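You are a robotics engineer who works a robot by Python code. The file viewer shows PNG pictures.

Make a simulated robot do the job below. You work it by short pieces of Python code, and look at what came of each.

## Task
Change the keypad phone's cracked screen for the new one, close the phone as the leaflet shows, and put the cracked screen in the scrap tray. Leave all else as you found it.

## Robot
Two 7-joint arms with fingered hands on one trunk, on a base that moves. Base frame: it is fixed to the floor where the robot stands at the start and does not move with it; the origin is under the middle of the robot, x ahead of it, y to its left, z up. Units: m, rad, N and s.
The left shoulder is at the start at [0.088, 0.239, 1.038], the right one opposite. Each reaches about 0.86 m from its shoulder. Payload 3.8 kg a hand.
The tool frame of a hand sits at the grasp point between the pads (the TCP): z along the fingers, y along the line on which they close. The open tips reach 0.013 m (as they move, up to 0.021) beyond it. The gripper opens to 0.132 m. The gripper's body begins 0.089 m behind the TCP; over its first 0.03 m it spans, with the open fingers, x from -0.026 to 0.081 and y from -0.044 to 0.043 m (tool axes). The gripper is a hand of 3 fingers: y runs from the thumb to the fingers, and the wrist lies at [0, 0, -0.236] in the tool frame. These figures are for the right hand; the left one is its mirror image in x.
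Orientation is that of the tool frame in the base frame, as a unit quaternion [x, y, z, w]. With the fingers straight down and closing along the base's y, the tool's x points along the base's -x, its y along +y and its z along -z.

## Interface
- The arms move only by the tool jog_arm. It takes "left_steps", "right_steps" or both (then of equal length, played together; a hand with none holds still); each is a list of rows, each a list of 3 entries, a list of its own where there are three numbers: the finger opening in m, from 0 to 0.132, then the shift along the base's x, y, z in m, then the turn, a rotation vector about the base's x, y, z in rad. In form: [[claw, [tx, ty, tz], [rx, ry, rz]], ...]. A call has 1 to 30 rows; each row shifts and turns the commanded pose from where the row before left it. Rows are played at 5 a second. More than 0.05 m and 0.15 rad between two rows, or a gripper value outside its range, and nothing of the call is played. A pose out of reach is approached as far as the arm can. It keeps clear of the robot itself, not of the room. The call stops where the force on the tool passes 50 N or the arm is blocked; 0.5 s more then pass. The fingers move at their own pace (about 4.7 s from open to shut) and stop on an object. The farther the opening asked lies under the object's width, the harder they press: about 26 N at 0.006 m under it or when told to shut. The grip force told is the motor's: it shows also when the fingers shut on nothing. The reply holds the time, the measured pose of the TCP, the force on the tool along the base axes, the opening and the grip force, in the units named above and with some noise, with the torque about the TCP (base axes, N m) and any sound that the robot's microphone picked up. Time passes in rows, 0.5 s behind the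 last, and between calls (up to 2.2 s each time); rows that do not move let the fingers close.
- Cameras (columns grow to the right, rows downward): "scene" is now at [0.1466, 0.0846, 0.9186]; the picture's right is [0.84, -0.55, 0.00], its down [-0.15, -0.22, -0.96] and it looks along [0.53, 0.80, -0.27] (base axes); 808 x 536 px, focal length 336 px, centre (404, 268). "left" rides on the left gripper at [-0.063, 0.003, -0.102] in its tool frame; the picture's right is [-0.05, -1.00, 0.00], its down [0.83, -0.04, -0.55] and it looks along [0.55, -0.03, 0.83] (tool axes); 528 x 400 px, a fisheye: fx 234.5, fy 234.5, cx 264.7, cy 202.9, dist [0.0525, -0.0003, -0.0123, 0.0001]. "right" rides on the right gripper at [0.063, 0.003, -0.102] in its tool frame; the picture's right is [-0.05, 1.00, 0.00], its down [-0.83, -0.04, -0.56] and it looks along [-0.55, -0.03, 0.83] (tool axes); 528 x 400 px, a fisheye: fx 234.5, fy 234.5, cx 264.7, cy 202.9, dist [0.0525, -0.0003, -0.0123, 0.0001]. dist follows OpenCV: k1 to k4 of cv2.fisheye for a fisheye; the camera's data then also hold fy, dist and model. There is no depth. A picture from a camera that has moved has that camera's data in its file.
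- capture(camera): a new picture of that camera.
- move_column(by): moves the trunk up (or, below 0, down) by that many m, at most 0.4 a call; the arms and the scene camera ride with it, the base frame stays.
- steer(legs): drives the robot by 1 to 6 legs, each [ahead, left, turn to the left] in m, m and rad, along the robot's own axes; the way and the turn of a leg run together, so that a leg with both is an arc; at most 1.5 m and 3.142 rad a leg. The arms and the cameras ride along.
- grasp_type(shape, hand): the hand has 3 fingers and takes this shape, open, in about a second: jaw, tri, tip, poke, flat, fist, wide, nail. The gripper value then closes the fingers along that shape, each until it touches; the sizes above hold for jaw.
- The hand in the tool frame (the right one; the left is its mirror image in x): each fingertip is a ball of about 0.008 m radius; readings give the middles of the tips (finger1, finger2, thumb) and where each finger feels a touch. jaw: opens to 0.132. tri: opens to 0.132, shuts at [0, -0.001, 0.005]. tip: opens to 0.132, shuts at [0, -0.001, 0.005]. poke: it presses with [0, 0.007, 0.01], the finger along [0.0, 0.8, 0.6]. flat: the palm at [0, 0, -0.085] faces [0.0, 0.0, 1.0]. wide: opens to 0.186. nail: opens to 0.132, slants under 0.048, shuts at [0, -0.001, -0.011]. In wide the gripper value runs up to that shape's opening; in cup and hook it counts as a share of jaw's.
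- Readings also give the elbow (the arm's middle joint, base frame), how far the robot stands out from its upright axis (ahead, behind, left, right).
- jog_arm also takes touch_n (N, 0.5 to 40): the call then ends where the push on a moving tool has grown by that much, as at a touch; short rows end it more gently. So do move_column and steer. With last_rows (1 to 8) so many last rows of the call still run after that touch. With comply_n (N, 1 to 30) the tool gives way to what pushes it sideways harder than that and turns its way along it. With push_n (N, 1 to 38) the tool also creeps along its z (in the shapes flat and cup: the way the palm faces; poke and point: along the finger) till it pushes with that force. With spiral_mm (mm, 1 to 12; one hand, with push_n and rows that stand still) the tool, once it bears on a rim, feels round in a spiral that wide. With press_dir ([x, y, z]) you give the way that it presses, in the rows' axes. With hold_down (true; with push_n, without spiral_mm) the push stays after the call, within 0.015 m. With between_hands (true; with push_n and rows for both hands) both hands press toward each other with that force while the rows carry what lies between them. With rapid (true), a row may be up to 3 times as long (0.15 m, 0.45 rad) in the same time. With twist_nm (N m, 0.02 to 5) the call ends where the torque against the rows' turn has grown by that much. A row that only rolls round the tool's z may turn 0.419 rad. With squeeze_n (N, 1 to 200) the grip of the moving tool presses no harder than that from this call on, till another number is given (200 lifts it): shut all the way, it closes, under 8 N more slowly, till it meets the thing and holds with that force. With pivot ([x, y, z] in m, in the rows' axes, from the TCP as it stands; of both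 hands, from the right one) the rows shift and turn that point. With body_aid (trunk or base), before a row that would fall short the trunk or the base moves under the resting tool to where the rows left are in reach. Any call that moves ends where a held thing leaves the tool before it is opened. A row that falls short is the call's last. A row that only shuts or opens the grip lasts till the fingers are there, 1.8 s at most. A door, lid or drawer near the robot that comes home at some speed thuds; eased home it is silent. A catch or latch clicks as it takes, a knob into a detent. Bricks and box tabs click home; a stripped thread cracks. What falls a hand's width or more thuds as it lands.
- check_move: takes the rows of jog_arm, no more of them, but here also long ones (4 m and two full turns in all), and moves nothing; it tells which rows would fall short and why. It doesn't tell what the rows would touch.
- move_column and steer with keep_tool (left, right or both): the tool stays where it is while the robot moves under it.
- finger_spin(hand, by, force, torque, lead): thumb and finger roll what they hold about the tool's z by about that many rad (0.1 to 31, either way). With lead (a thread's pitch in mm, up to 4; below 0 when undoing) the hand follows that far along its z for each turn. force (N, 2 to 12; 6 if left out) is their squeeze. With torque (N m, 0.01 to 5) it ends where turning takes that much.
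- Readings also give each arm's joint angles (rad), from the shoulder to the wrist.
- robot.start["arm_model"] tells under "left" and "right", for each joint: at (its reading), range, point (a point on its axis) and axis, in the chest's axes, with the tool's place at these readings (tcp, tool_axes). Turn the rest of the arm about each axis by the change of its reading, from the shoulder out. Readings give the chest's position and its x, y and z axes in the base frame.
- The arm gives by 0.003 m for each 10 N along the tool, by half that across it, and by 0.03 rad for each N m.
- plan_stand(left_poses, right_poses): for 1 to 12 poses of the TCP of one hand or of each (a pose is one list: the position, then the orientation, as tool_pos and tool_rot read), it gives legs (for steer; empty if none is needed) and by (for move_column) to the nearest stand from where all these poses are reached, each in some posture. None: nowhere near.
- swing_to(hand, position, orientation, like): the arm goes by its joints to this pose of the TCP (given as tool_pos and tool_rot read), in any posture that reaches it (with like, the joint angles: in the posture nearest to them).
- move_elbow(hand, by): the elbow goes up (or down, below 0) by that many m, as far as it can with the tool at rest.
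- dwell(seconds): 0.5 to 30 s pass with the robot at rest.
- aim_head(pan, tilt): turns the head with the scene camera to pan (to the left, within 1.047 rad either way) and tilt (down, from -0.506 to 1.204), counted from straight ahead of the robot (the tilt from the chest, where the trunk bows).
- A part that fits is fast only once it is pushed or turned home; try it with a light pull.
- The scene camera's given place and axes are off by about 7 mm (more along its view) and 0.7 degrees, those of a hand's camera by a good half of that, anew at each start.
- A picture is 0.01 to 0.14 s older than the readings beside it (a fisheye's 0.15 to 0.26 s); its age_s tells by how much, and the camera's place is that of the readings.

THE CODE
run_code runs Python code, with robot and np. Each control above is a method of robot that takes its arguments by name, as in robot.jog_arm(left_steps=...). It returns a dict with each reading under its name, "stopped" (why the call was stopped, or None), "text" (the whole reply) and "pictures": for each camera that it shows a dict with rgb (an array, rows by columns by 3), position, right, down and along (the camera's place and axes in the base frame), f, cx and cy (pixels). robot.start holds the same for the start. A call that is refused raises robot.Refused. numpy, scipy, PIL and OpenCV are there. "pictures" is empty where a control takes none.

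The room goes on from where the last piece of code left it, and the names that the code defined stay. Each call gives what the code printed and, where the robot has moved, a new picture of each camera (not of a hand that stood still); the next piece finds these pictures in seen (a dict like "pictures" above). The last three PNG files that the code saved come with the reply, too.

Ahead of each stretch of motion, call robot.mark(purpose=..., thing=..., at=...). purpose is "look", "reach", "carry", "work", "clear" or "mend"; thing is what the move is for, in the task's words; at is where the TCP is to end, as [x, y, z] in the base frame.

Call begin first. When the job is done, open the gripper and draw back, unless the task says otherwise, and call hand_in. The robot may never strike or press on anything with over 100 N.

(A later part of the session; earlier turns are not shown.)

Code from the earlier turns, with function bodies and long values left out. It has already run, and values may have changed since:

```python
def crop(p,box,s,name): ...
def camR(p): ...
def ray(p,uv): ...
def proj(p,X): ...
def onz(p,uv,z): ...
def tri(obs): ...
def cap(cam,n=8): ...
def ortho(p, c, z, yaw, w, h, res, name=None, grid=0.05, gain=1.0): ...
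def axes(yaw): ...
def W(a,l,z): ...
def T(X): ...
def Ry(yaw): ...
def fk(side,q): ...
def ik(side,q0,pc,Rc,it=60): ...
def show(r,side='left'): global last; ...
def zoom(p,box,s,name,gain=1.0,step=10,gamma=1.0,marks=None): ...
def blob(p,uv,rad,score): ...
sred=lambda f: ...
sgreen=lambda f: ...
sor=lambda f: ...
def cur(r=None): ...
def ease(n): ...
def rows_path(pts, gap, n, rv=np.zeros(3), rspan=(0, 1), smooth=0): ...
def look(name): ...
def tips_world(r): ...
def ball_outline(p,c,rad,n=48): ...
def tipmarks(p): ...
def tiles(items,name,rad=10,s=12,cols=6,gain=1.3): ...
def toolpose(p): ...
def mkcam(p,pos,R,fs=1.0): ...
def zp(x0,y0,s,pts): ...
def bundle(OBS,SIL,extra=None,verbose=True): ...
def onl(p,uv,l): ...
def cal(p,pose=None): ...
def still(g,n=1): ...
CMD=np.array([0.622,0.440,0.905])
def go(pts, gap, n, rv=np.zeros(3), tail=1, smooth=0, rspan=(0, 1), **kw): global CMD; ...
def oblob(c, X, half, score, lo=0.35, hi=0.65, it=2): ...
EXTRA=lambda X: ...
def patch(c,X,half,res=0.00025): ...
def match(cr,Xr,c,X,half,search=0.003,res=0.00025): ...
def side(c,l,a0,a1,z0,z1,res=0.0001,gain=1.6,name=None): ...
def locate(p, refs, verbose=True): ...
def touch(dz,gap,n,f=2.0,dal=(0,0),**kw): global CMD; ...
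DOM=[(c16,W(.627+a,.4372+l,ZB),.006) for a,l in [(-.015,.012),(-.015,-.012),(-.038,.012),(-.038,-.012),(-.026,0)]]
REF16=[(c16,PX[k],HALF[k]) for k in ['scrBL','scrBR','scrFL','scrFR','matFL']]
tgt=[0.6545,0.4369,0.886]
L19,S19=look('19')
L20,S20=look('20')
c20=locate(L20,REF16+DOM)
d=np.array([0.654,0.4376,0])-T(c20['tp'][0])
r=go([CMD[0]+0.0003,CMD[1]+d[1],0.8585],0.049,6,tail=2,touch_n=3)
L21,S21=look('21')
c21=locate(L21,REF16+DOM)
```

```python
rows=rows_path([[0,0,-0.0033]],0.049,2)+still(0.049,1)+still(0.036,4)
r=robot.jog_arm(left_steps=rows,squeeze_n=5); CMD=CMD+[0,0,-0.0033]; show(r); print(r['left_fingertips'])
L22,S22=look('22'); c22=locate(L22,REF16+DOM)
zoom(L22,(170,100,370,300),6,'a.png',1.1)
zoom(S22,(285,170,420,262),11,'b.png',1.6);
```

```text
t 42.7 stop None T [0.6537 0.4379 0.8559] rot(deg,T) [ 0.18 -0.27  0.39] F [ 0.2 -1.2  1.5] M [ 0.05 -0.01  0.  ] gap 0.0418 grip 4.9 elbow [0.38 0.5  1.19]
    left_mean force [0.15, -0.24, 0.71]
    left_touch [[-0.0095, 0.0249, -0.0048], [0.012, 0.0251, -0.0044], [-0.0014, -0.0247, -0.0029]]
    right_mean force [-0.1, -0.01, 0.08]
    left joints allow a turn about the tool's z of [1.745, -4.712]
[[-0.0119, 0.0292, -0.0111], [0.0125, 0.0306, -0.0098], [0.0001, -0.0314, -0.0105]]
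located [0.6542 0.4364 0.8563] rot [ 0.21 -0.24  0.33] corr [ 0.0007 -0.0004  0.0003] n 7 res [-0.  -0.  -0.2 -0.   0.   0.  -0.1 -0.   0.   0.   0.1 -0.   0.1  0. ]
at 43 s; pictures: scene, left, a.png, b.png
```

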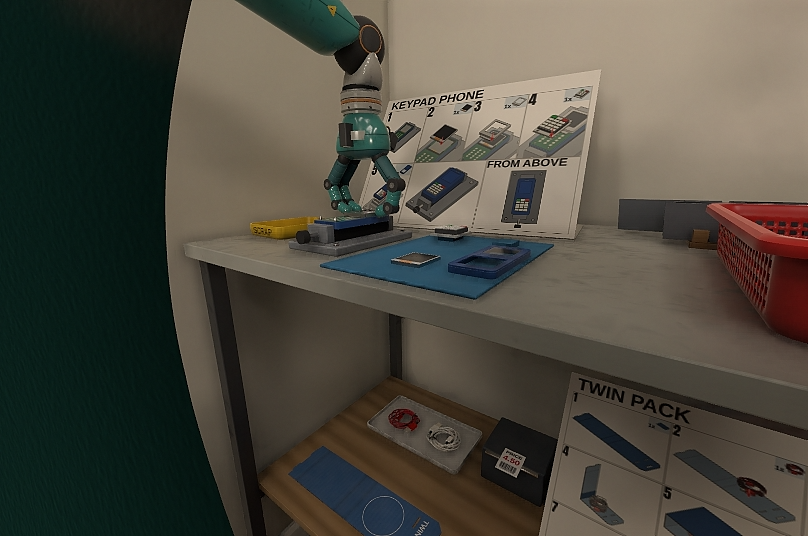

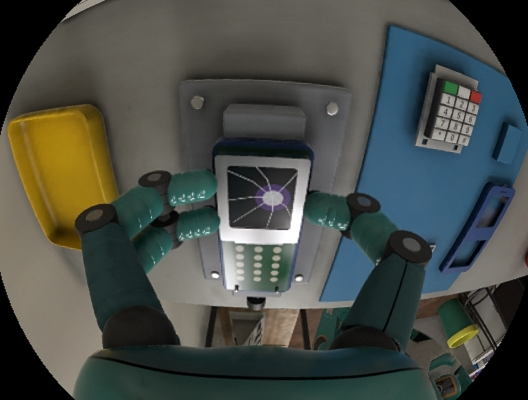

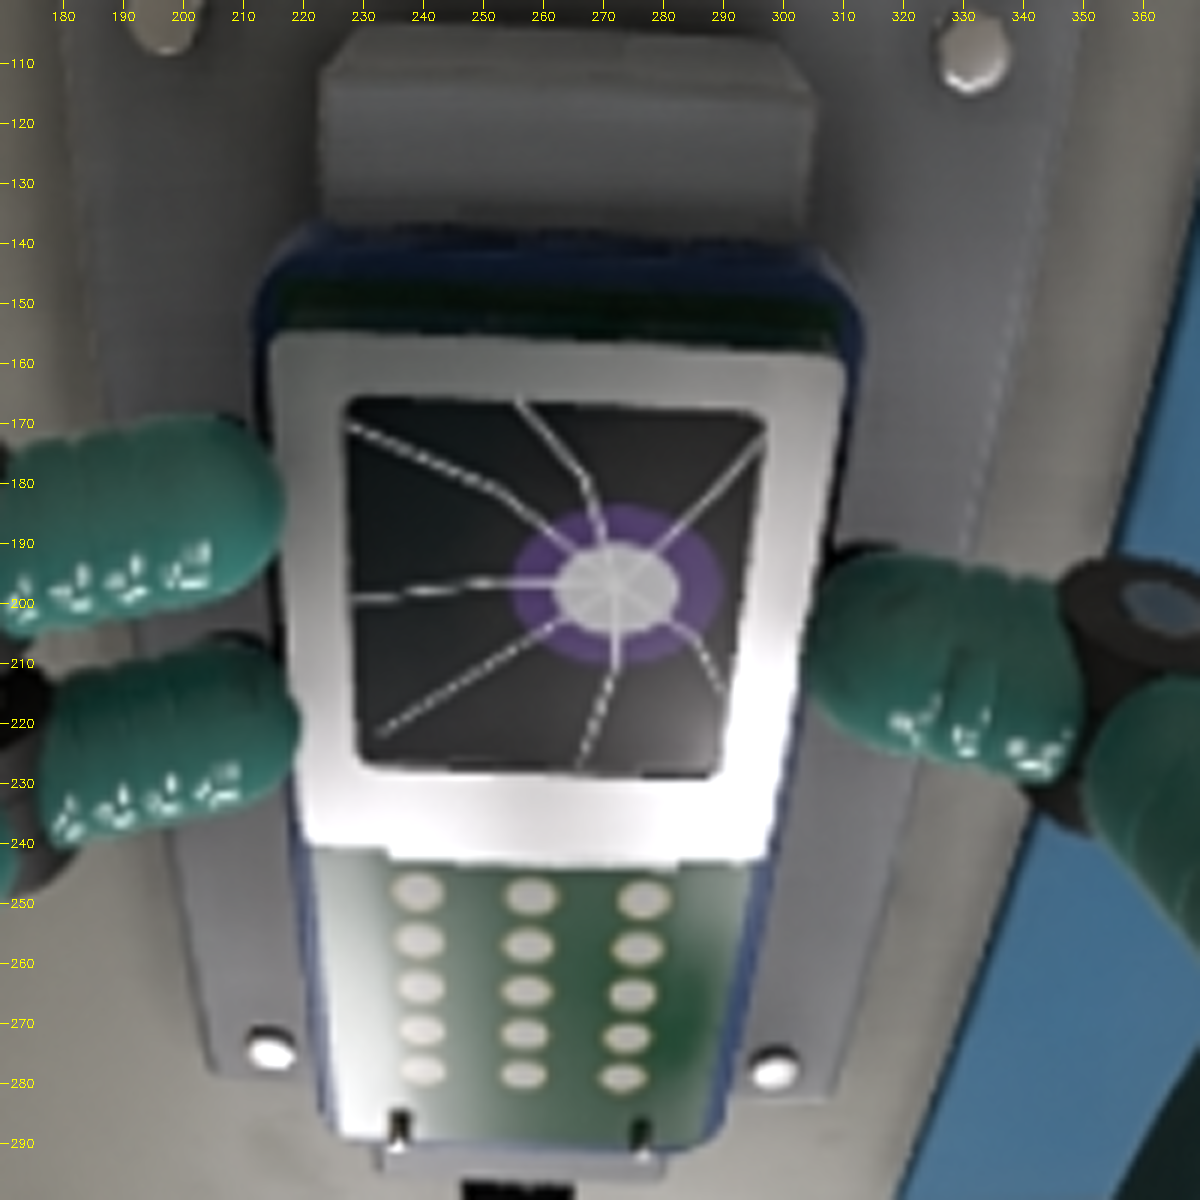

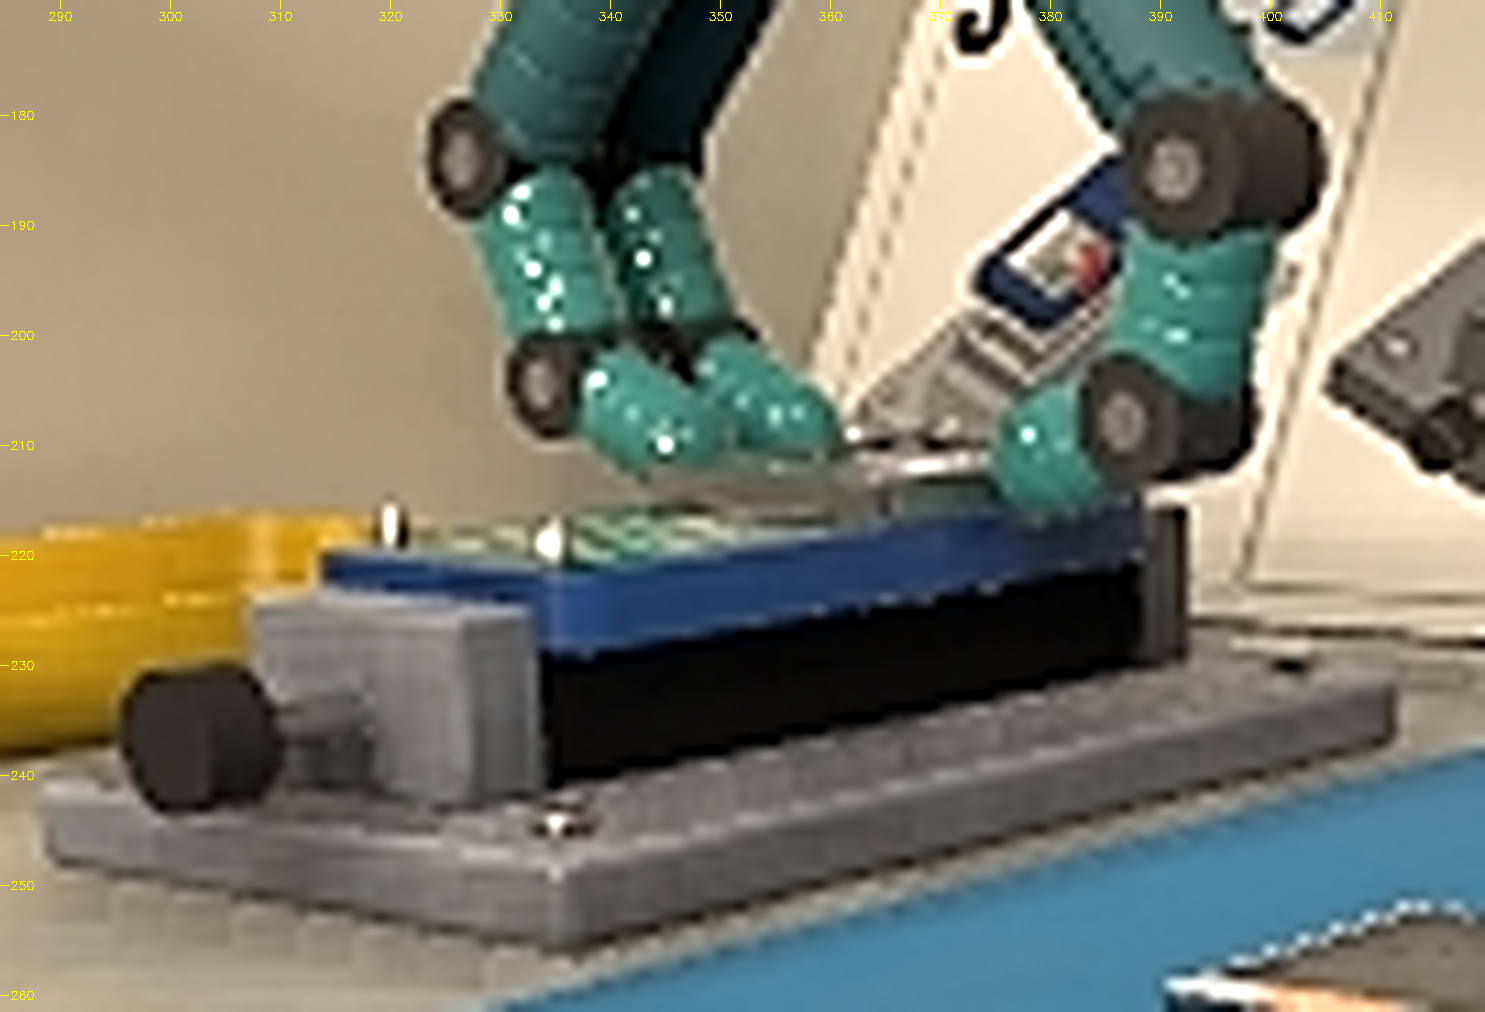

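```python
robot.mark(purpose='work',thing='frame over the cracked screen',at=list(W(*(CMD+[0,0,0.0025]))))
r=go(CMD+[0,0,0.0025],0.036,4,tail=2)
L23,S23=look('23'); c23=locate(L23,REF16+DOM)
zoom(L23,(170,100,370,300),6,'a.png',1.1)
zoom(S23,(285,170,420,262),11,'b.png',1.6);
```

```text
t 44.0 stop None T [0.6536 0.4379 0.856 ] rot(deg,T) [ 0.07 -0.25  0.39] F [ 2.7 -1.8 -2.2] M [ 0.07  0.02 -0.02] gap 0.0415 grip 5.2 elbow [0.38 0.5  1.19]
    left_mean force [2.73, -0.96, -1.8]
    left_touch [[-0.0098, 0.0237, -0.0047], [0.0126, 0.0252, -0.0051], [-0.0022, -0.0255, -0.0028]]
    right_mean force [0.18, 0.17, -0.17]
    left joints allow a turn about the tool's z of [1.745, -4.712]
   cmd [0.6548 0.4368 0.8577] tips [[-0.0119, 0.0292, -0.0111], [0.0125, 0.0306, -0.0098], [0.0001, -0.0314, -0.0105]]
located [0.6541 0.4365 0.8563] rot [ 0.13 -0.22  0.32] corr [ 0.0007 -0.0003  0.0002] n 7 res [-0.  -0.1 -0.2 -0.1  0.   0.  -0.2 -0.1  0.1  0.   0.1  0.   0.1  0.1]
at 44 s; pictures: scene, a.png, b.png
```

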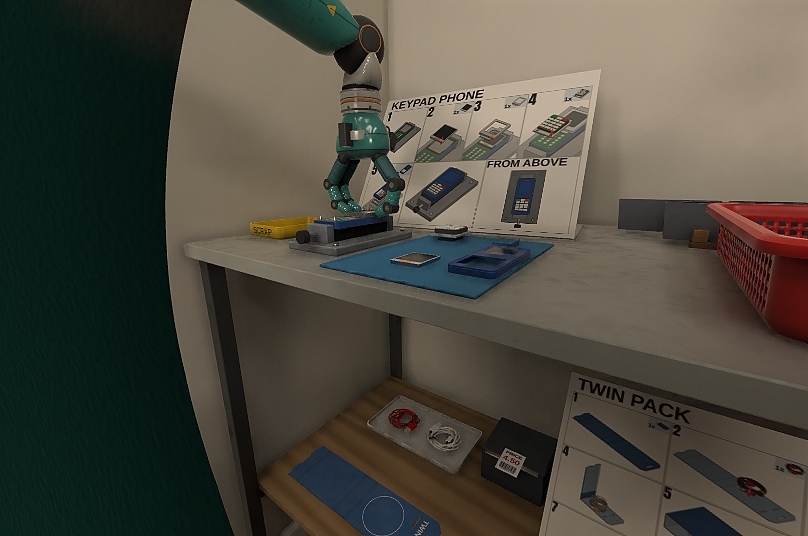

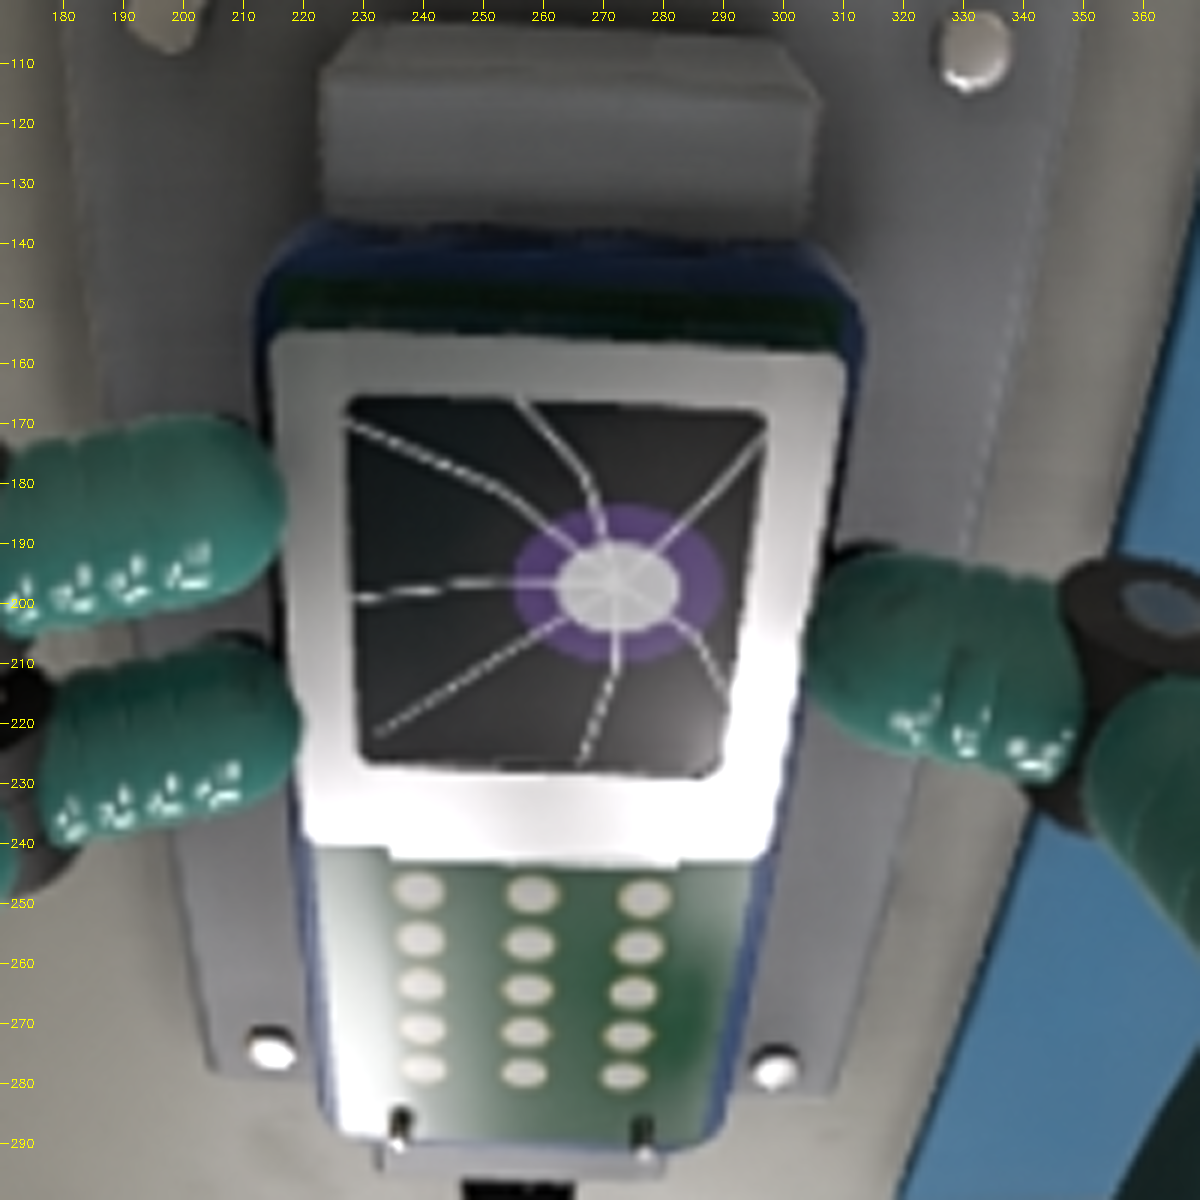

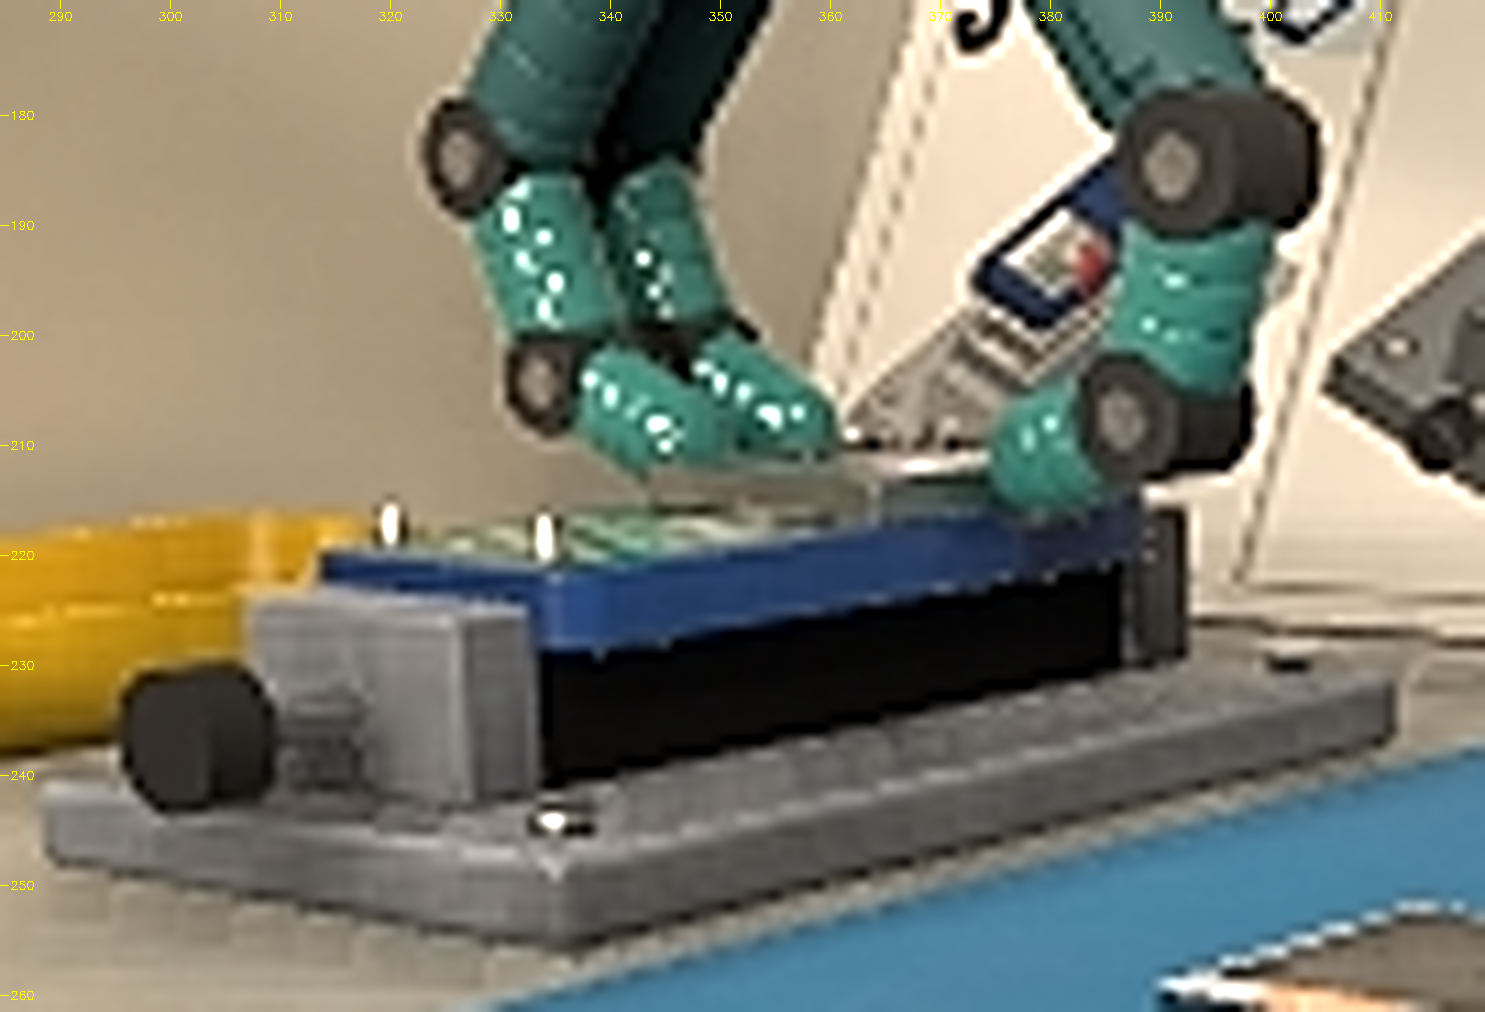

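```python
r=go(CMD+[0,0,0.0025],0.036,5,tail=3,squeeze_n=1.5)
L24,S24=look('24'); c24=locate(L24,REF16+DOM)
zoom(L24,(170,100,370,300),6,'a.png',1.1)
zoom(S24,(285,170,420,262),11,'b.png',1.6);
```

```text
t 45.7 stop None T [0.6534 0.4364 0.8601] rot(deg,T) [ 0.18 -0.27  0.39] F [-0.3 -1.   0.5] M [-0.01  0.01 -0.03] gap 0.0407 grip 1.6 elbow [0.37 0.5  1.19]
    left_mean force [0.6, -0.98, 0.61]
    left_touch [None, [0.0118, 0.023, -0.0058], [-0.0002, -0.0218, -0.0059]]
    right_mean force [-0.06, 0.18, -0.02]
    left joints allow a turn about the tool's z of [1.745, -4.712]
   cmd [0.6548 0.4368 0.8602] tips [[-0.0119, 0.028, -0.0115], [0.0121, 0.0278, -0.0106], [-0.001, -0.0293, -0.0116]]
located [0.6538 0.4364 0.8599] rot [ 0.2  -0.23  0.3 ] corr [ 0.0001 -0.0003 -0.0007] n 8 res [ 0.4  0.2 -0.1 -0.2 -0.1 -0.   0.1  0.1  0.  -0.  -0.1 -0.  -0.   0.1 -0.  -0. ]
at 46 s; pictures: scene, left, a.png, b.png
```

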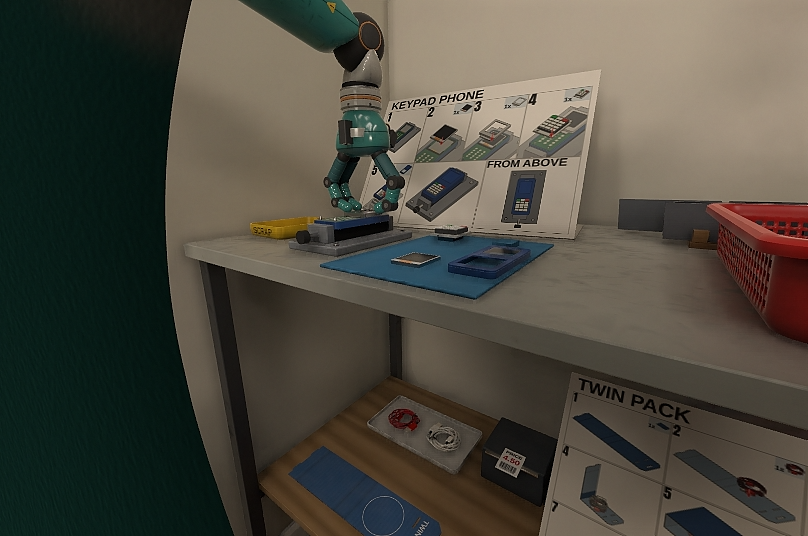

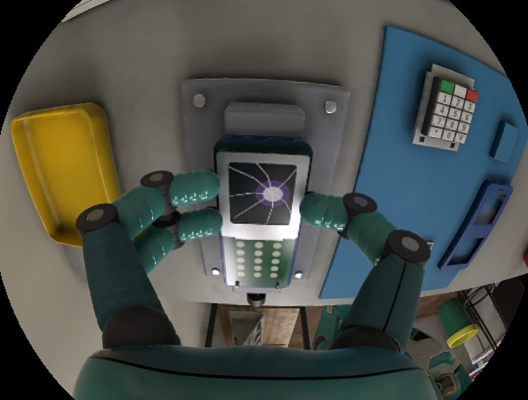

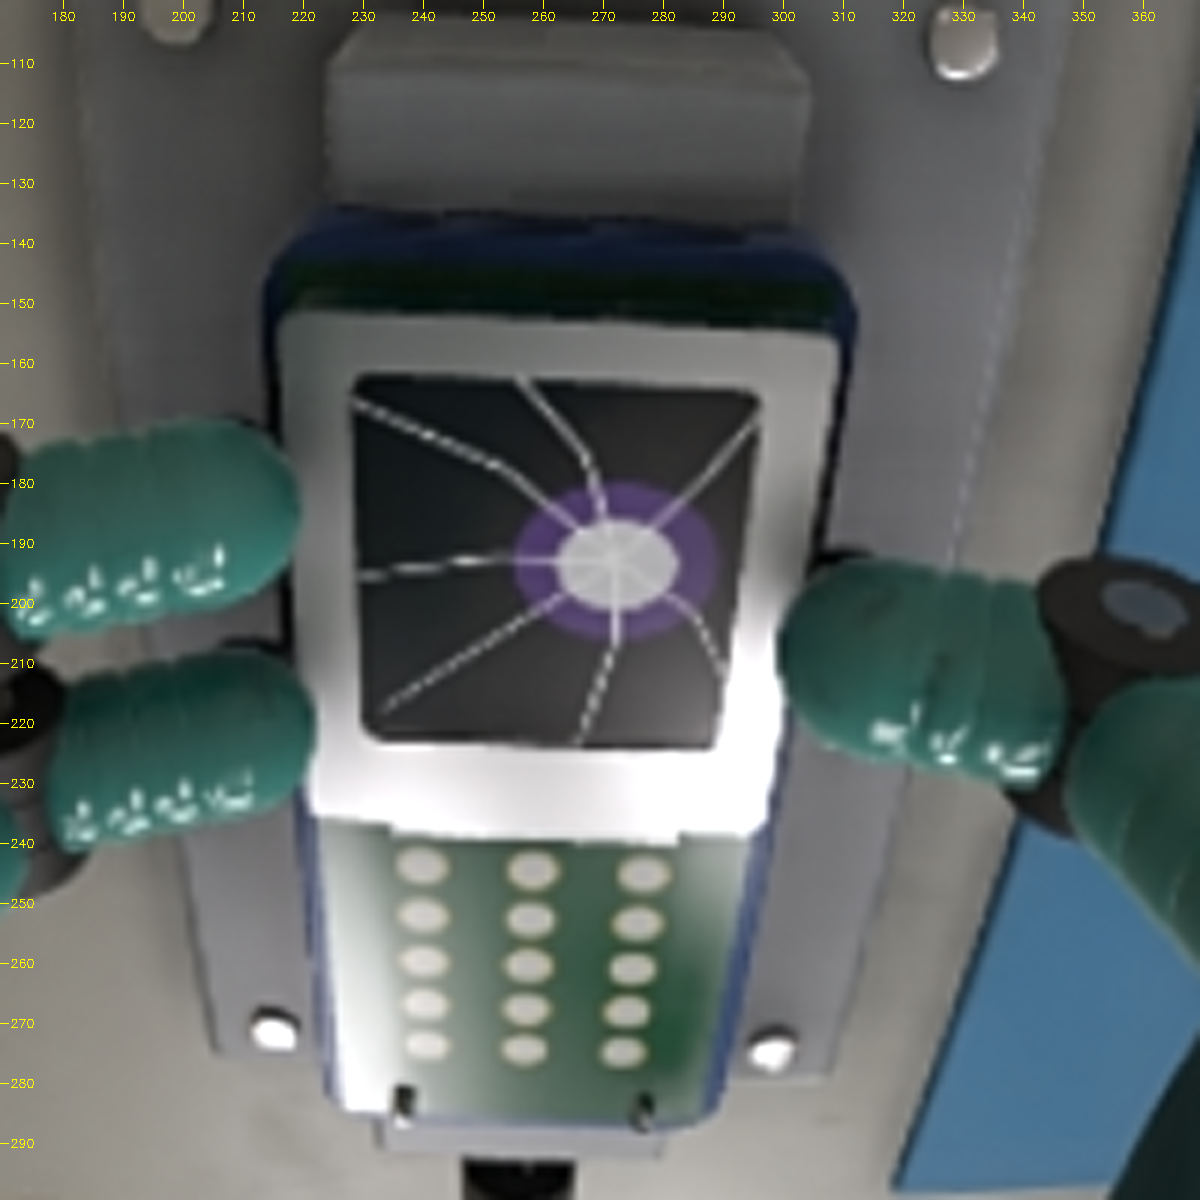

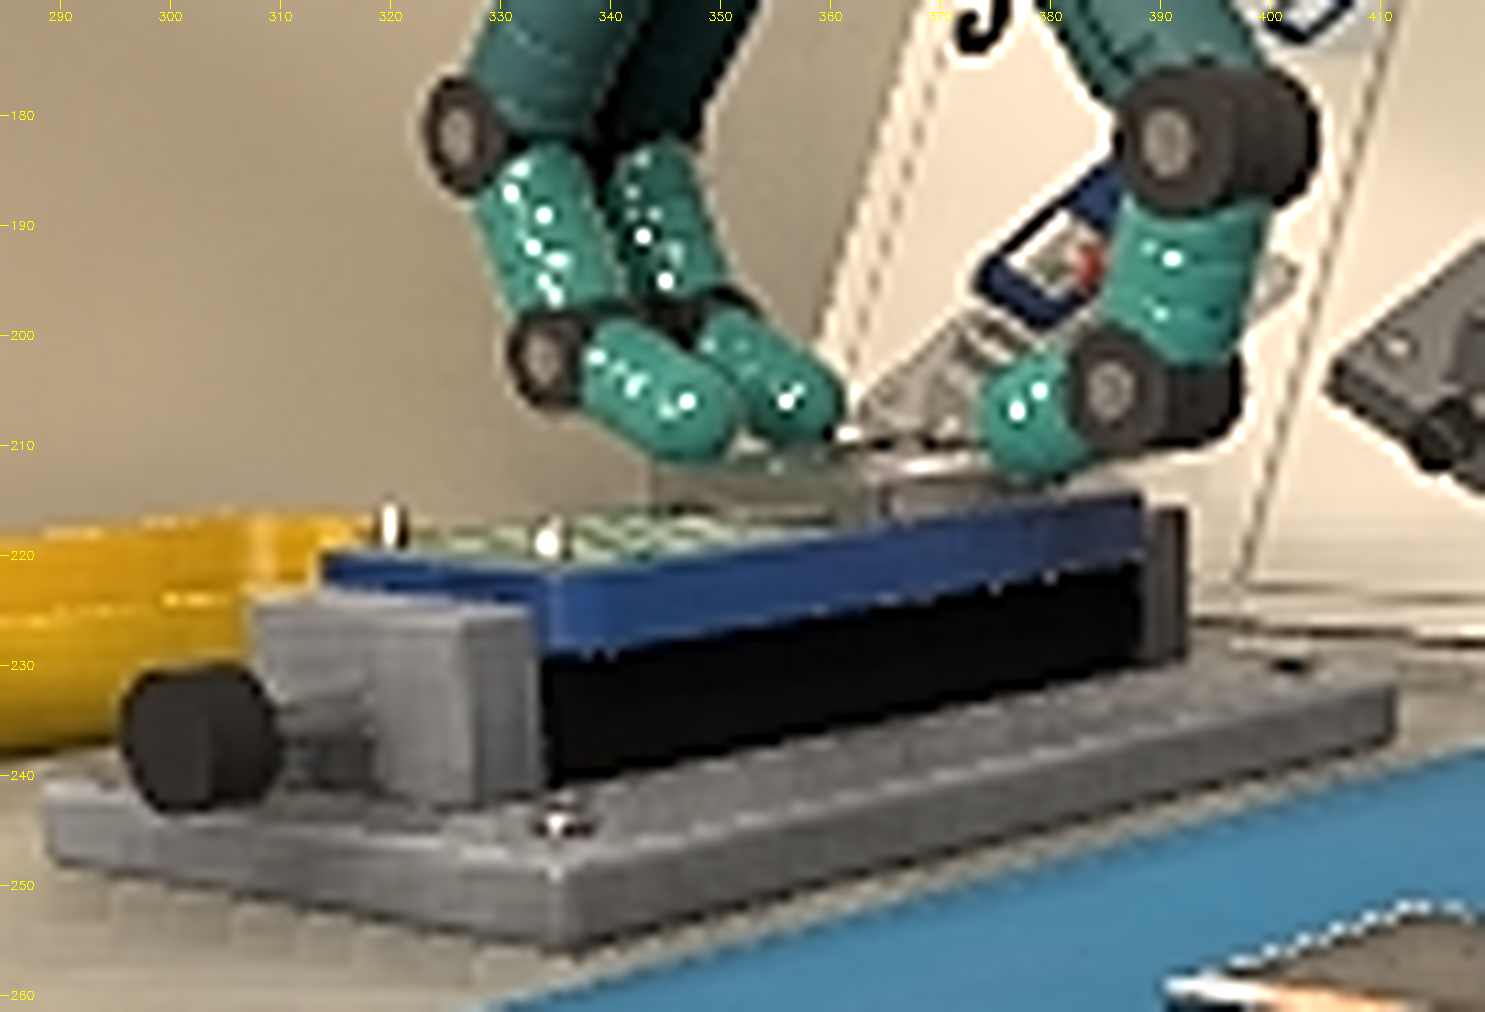

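```python
r=robot.jog_arm(left_steps=still(0.036,4),push_n=3); show(r); print(r['left_fingertips'])
L25,S25=look('25'); c25=locate(L25,REF16+DOM)
zoom(L25,(170,100,370,300),6,'a.png',1.1,gamma=0.7)
zoom(S25,(285,170,420,262),11,'b.png',1.6);
```

```text
t 46.7 stop None T [0.6547 0.4363 0.861 ] rot(deg,T) [ 0.16 -0.38  0.28] F [0.1 0.1 3.4] M [-0.03 -0.01  0.01] gap 0.0406 grip 1.4 elbow [0.38 0.5  1.19]
    left_mean force [0.63, -0.74, 1.86]
    left_touch [[-0.0117, 0.0229, -0.0056], [0.012, 0.0225, -0.007], [0.0003, -0.0222, -0.0072]]
    right_mean force [0.25, 0.45, 0.01]
    left joints allow a turn about the tool's z of [1.745, -4.712]
[[-0.0121, 0.0293, -0.0112], [0.0121, 0.0278, -0.0106], [-0.001, -0.0293, -0.0116]]
located [0.6538 0.4363 0.8597] rot [ 0.11 -0.3   0.3 ] corr [-0.001   0.0006 -0.0005] n 8 res [ 0.1  0.3 -0.1 -0.2 -0.2 -0.   0.1  0.  -0.  -0.  -0.  -0.   0.   0.   0.   0. ]
at 47 s; pictures: scene, a.png, b.png
```

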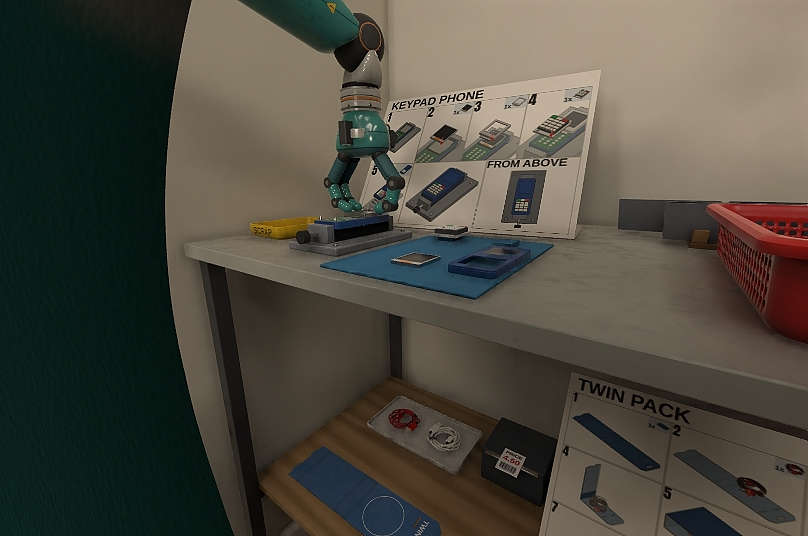

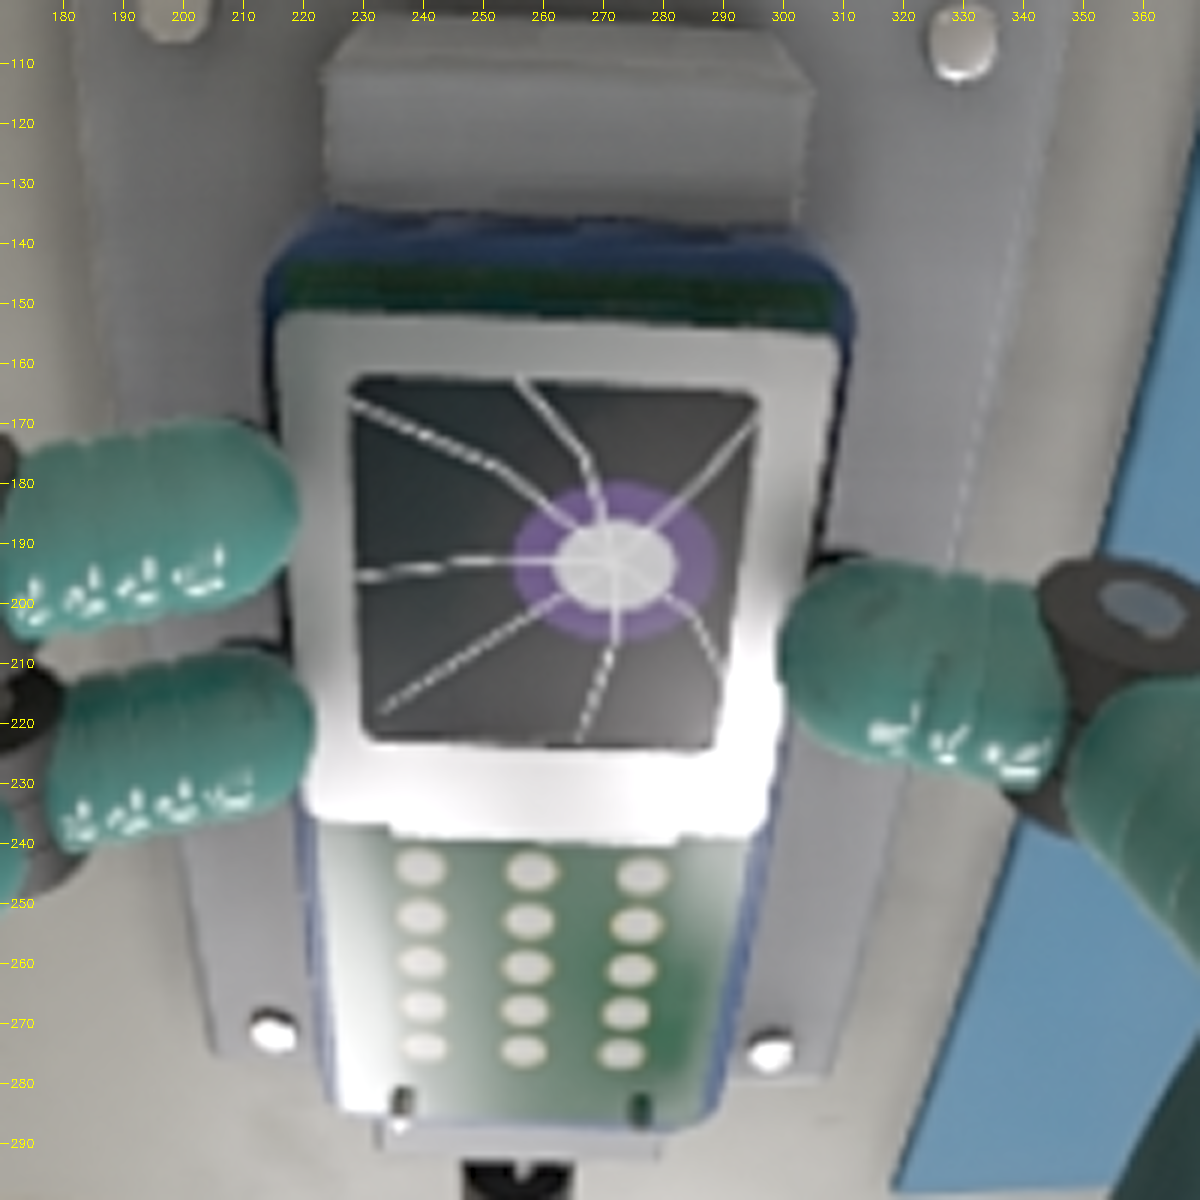

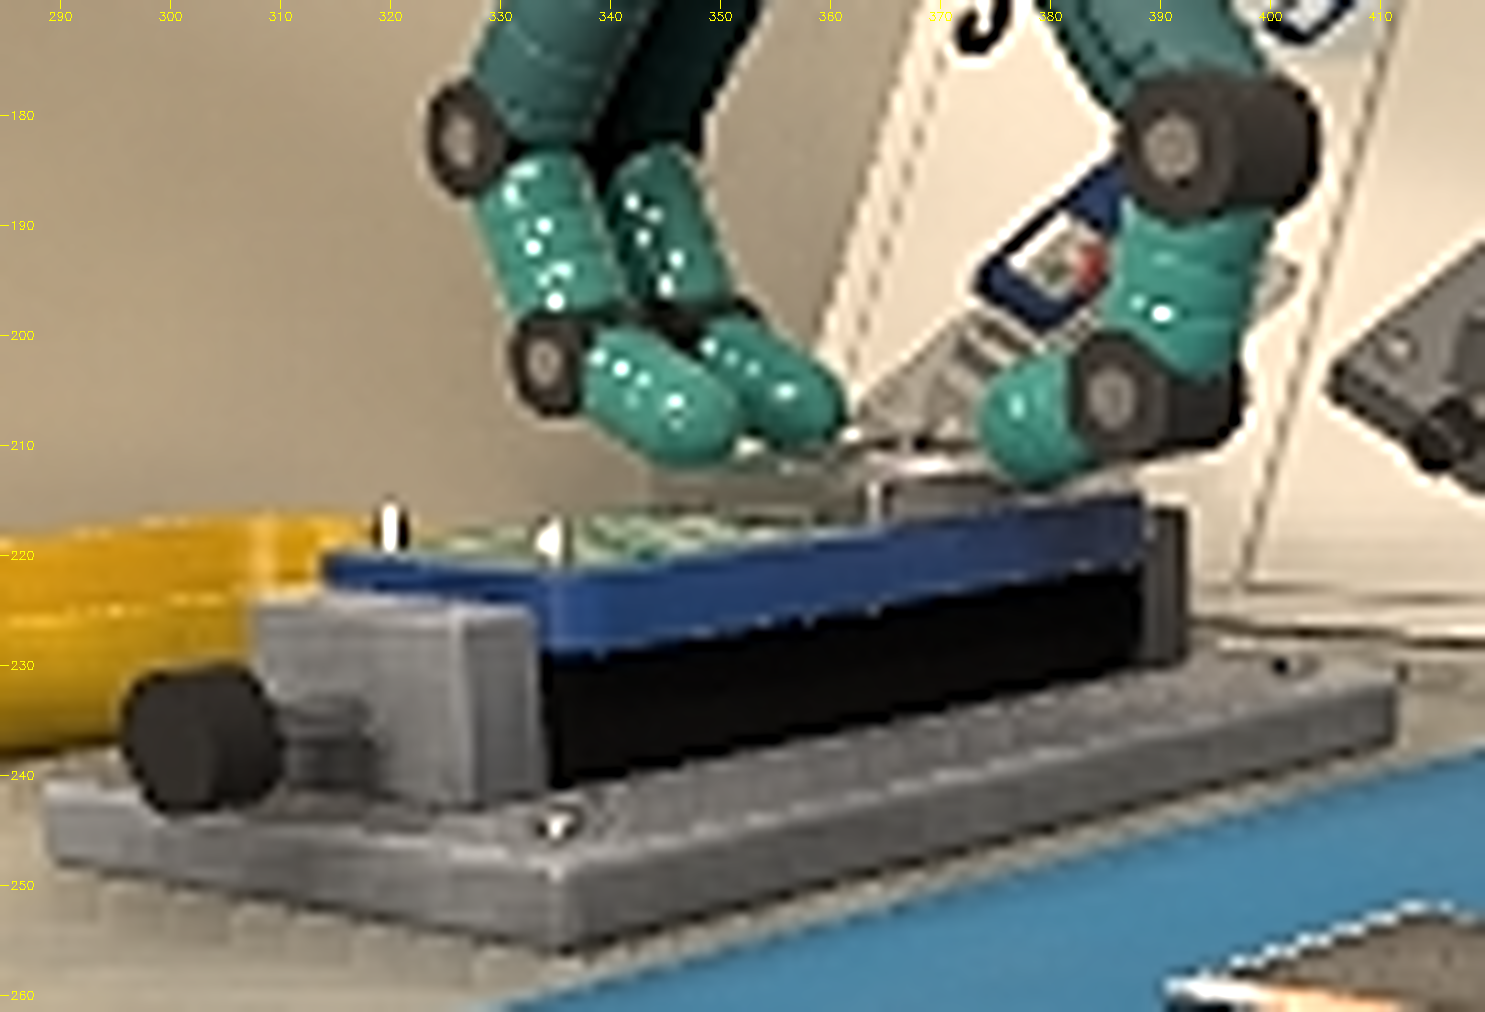

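```python
r=robot.jog_arm(left_steps=still(0.030,3),squeeze_n=8); show(r); print(r['left_fingertips'])
L26,S26=look('26'); c26=locate(L26,REF16+DOM)
zoom(L26,(170,100,370,300),6,'a.png',1.1,gamma=0.7)
zoom(S26,(285,170,420,262),11,'b.png',1.6);
```

```text
t 47.5 stop None T [0.6547 0.4361 0.8613] rot(deg,T) [ 0.16 -0.38  0.28] F [-0.7 -1.   4.3] M [-0.04  0.    0.02] gap 0.0404 grip 5.3 elbow [0.37 0.5  1.19]
    left_mean force [-0.04, -0.77, 4.13]
    left_touch [[-0.0101, 0.0231, -0.0065], [0.0126, 0.0224, -0.0062], [-0.0005, -0.0213, -0.0061]]
    right_mean force [0.06, 0.11, 0.06]
    left joints allow a turn about the tool's z of [1.745, -4.712]
[[-0.0118, 0.0284, -0.0116], [0.0121, 0.0278, -0.0106], [0.0001, -0.0281, -0.0119]]
located [0.654  0.436  0.8597] rot [ 0.13 -0.33  0.29] corr [-0.0009  0.0004 -0.0008] n 7 res [-0.3  0.  -0.1 -0.1  0.1  0.  -0.1 -0.1  0.1  0.   0.1 -0.   0.1  0.1]
at 48 s; pictures: scene, a.png, b.png
```

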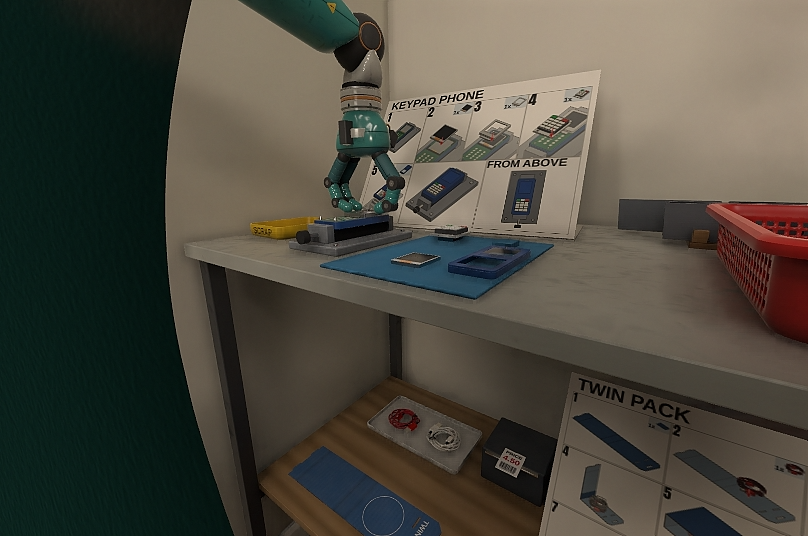

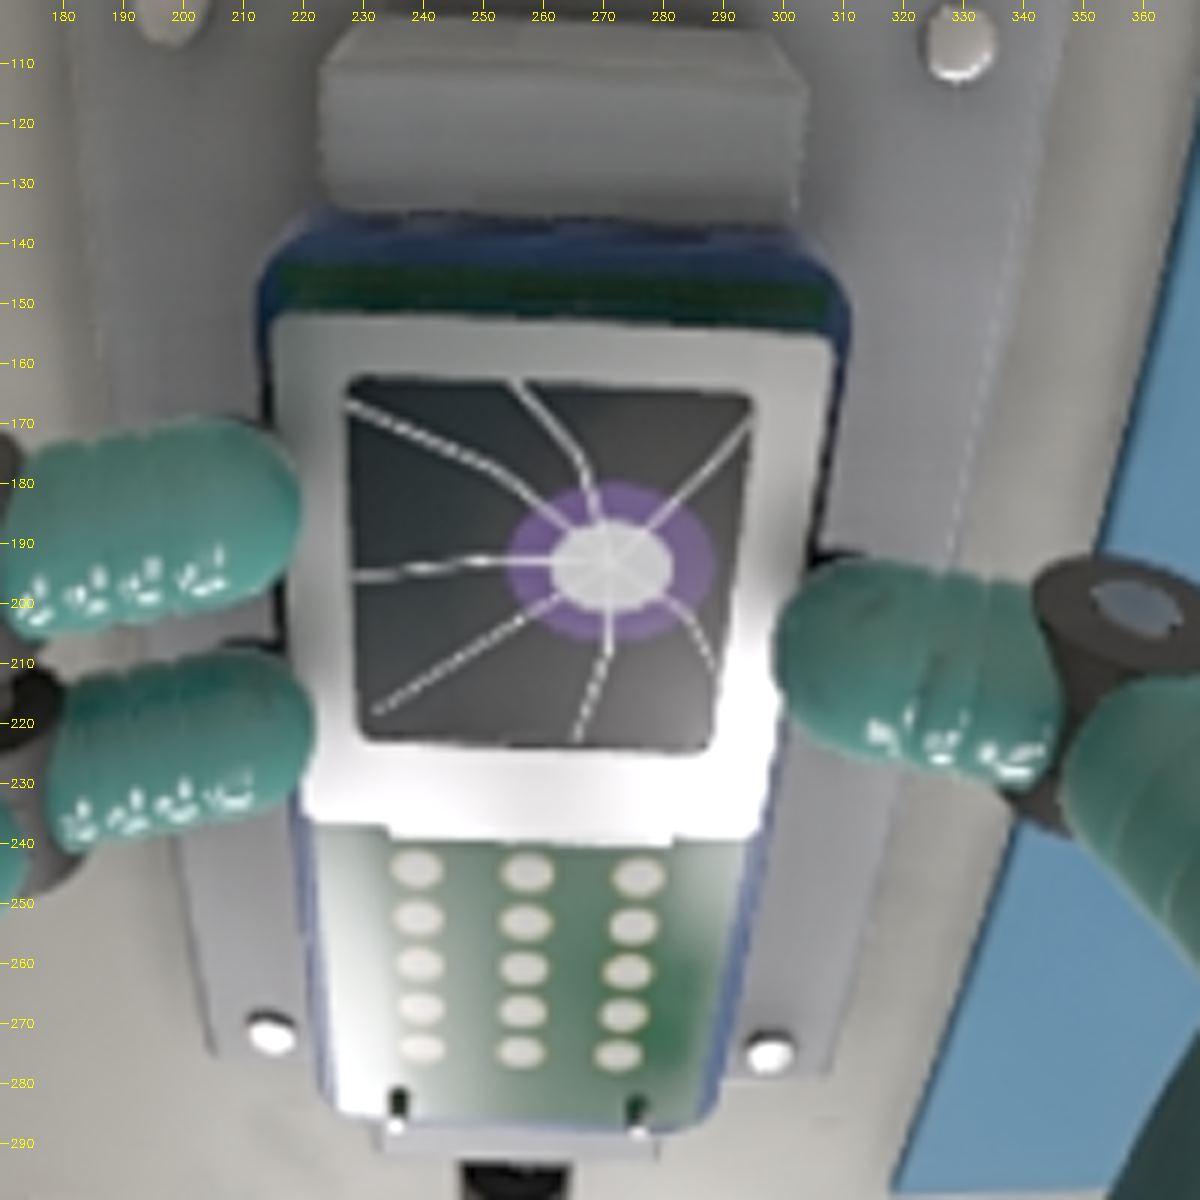

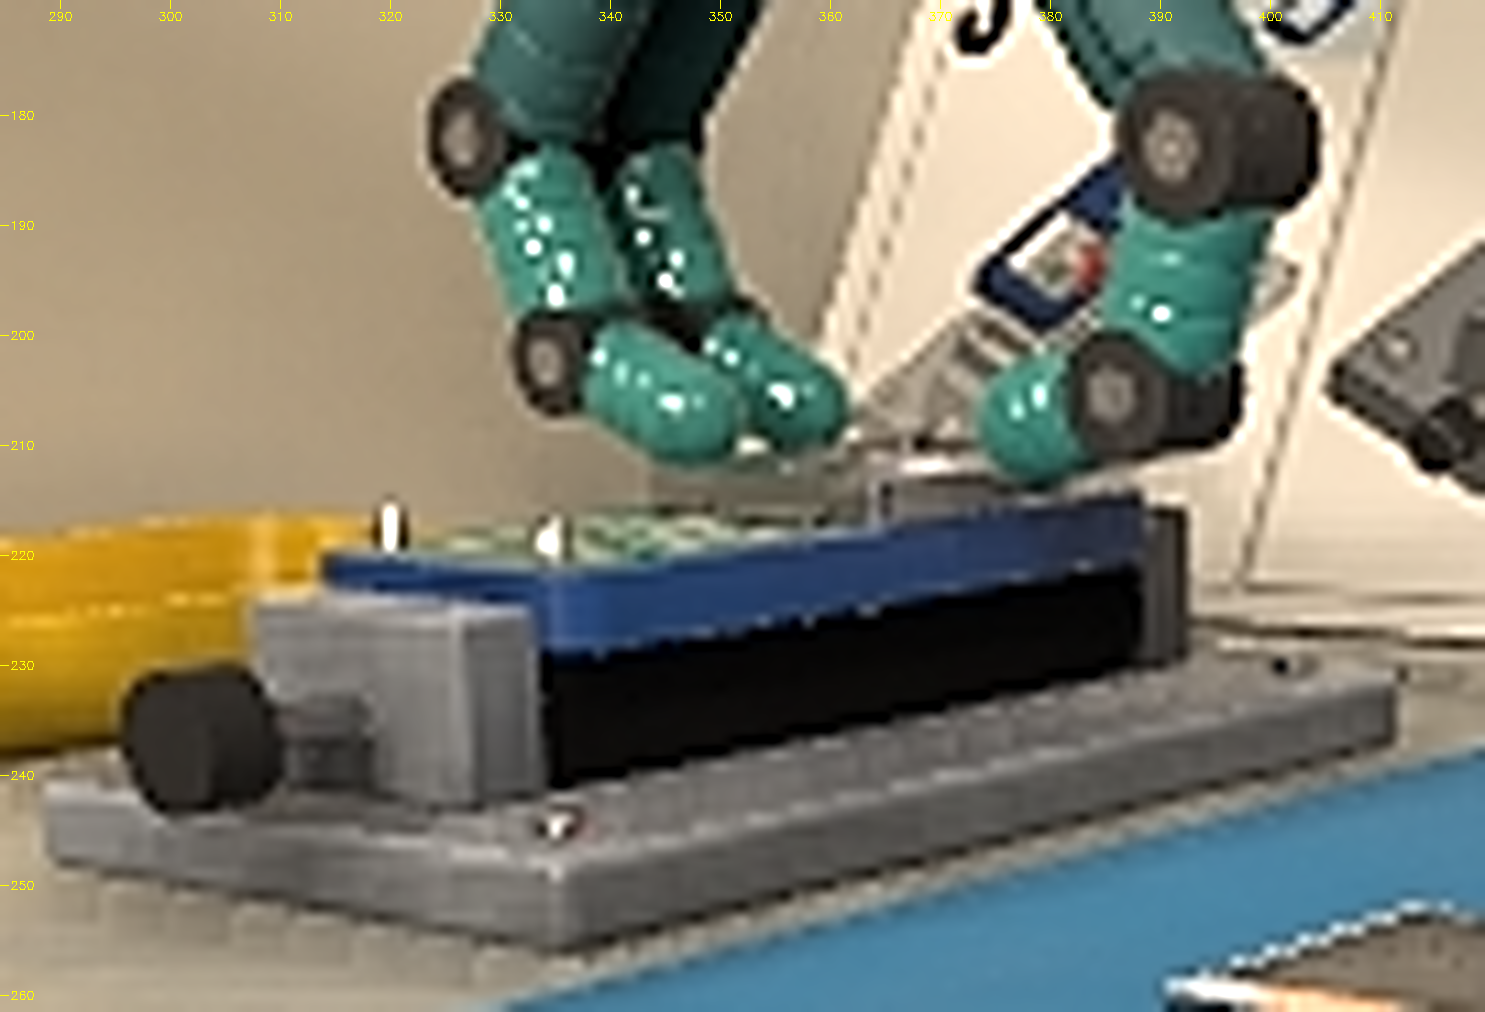

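```python
CMD[2]=0.8578
robot.mark(purpose='work',thing='frame over the cracked screen',at=list(W(*(CMD+[0,0,0.006]))))
r=go(CMD+[0,0,0.006],0.030,7,tail=1)
L27,S27=look('27'); c27=locate(L27,REF16+DOM)
zoom(L27,(170,100,370,300),6,'a.png',1.1,gamma=0.7)
zoom(S27,(285,170,420,262),11,'b.png',1.6);
```

```text
t 49.2 stop None T [0.6531 0.4364 0.8645] rot(deg,T) [ 0.2  -0.15  0.28] F [0. 0. 0.] M [-0.02  0.03  0.01] gap 0.0381 grip 7.9 elbow [0.37 0.5  1.19]
    left_touch [[-0.011, 0.023, -0.0036], [0.0143, 0.0229, -0.0033], [-0.001, -0.0212, -0.0027]]
    left joints allow a turn about the tool's z of [1.745, -4.712]
    heard pop
   cmd [0.6548 0.4368 0.8638] tips [[-0.0121, 0.0265, -0.0112], [0.0121, 0.0271, -0.0108], [0.0001, -0.0281, -0.0119]]
located [0.6539 0.4367 0.8637] rot [ 0.21 -0.18  0.28] corr [-0.      0.0004 -0.0009] n 9 res [ 0.1  0.1 -0.1 -0.1 -0.   0.   0.2  0.  -0.1 -0.1 -0.1 -0.1 -0.  -0.   0.1  0.   0.1  0.1]
at 49 s; pictures: scene, left, a.png, b.png
```

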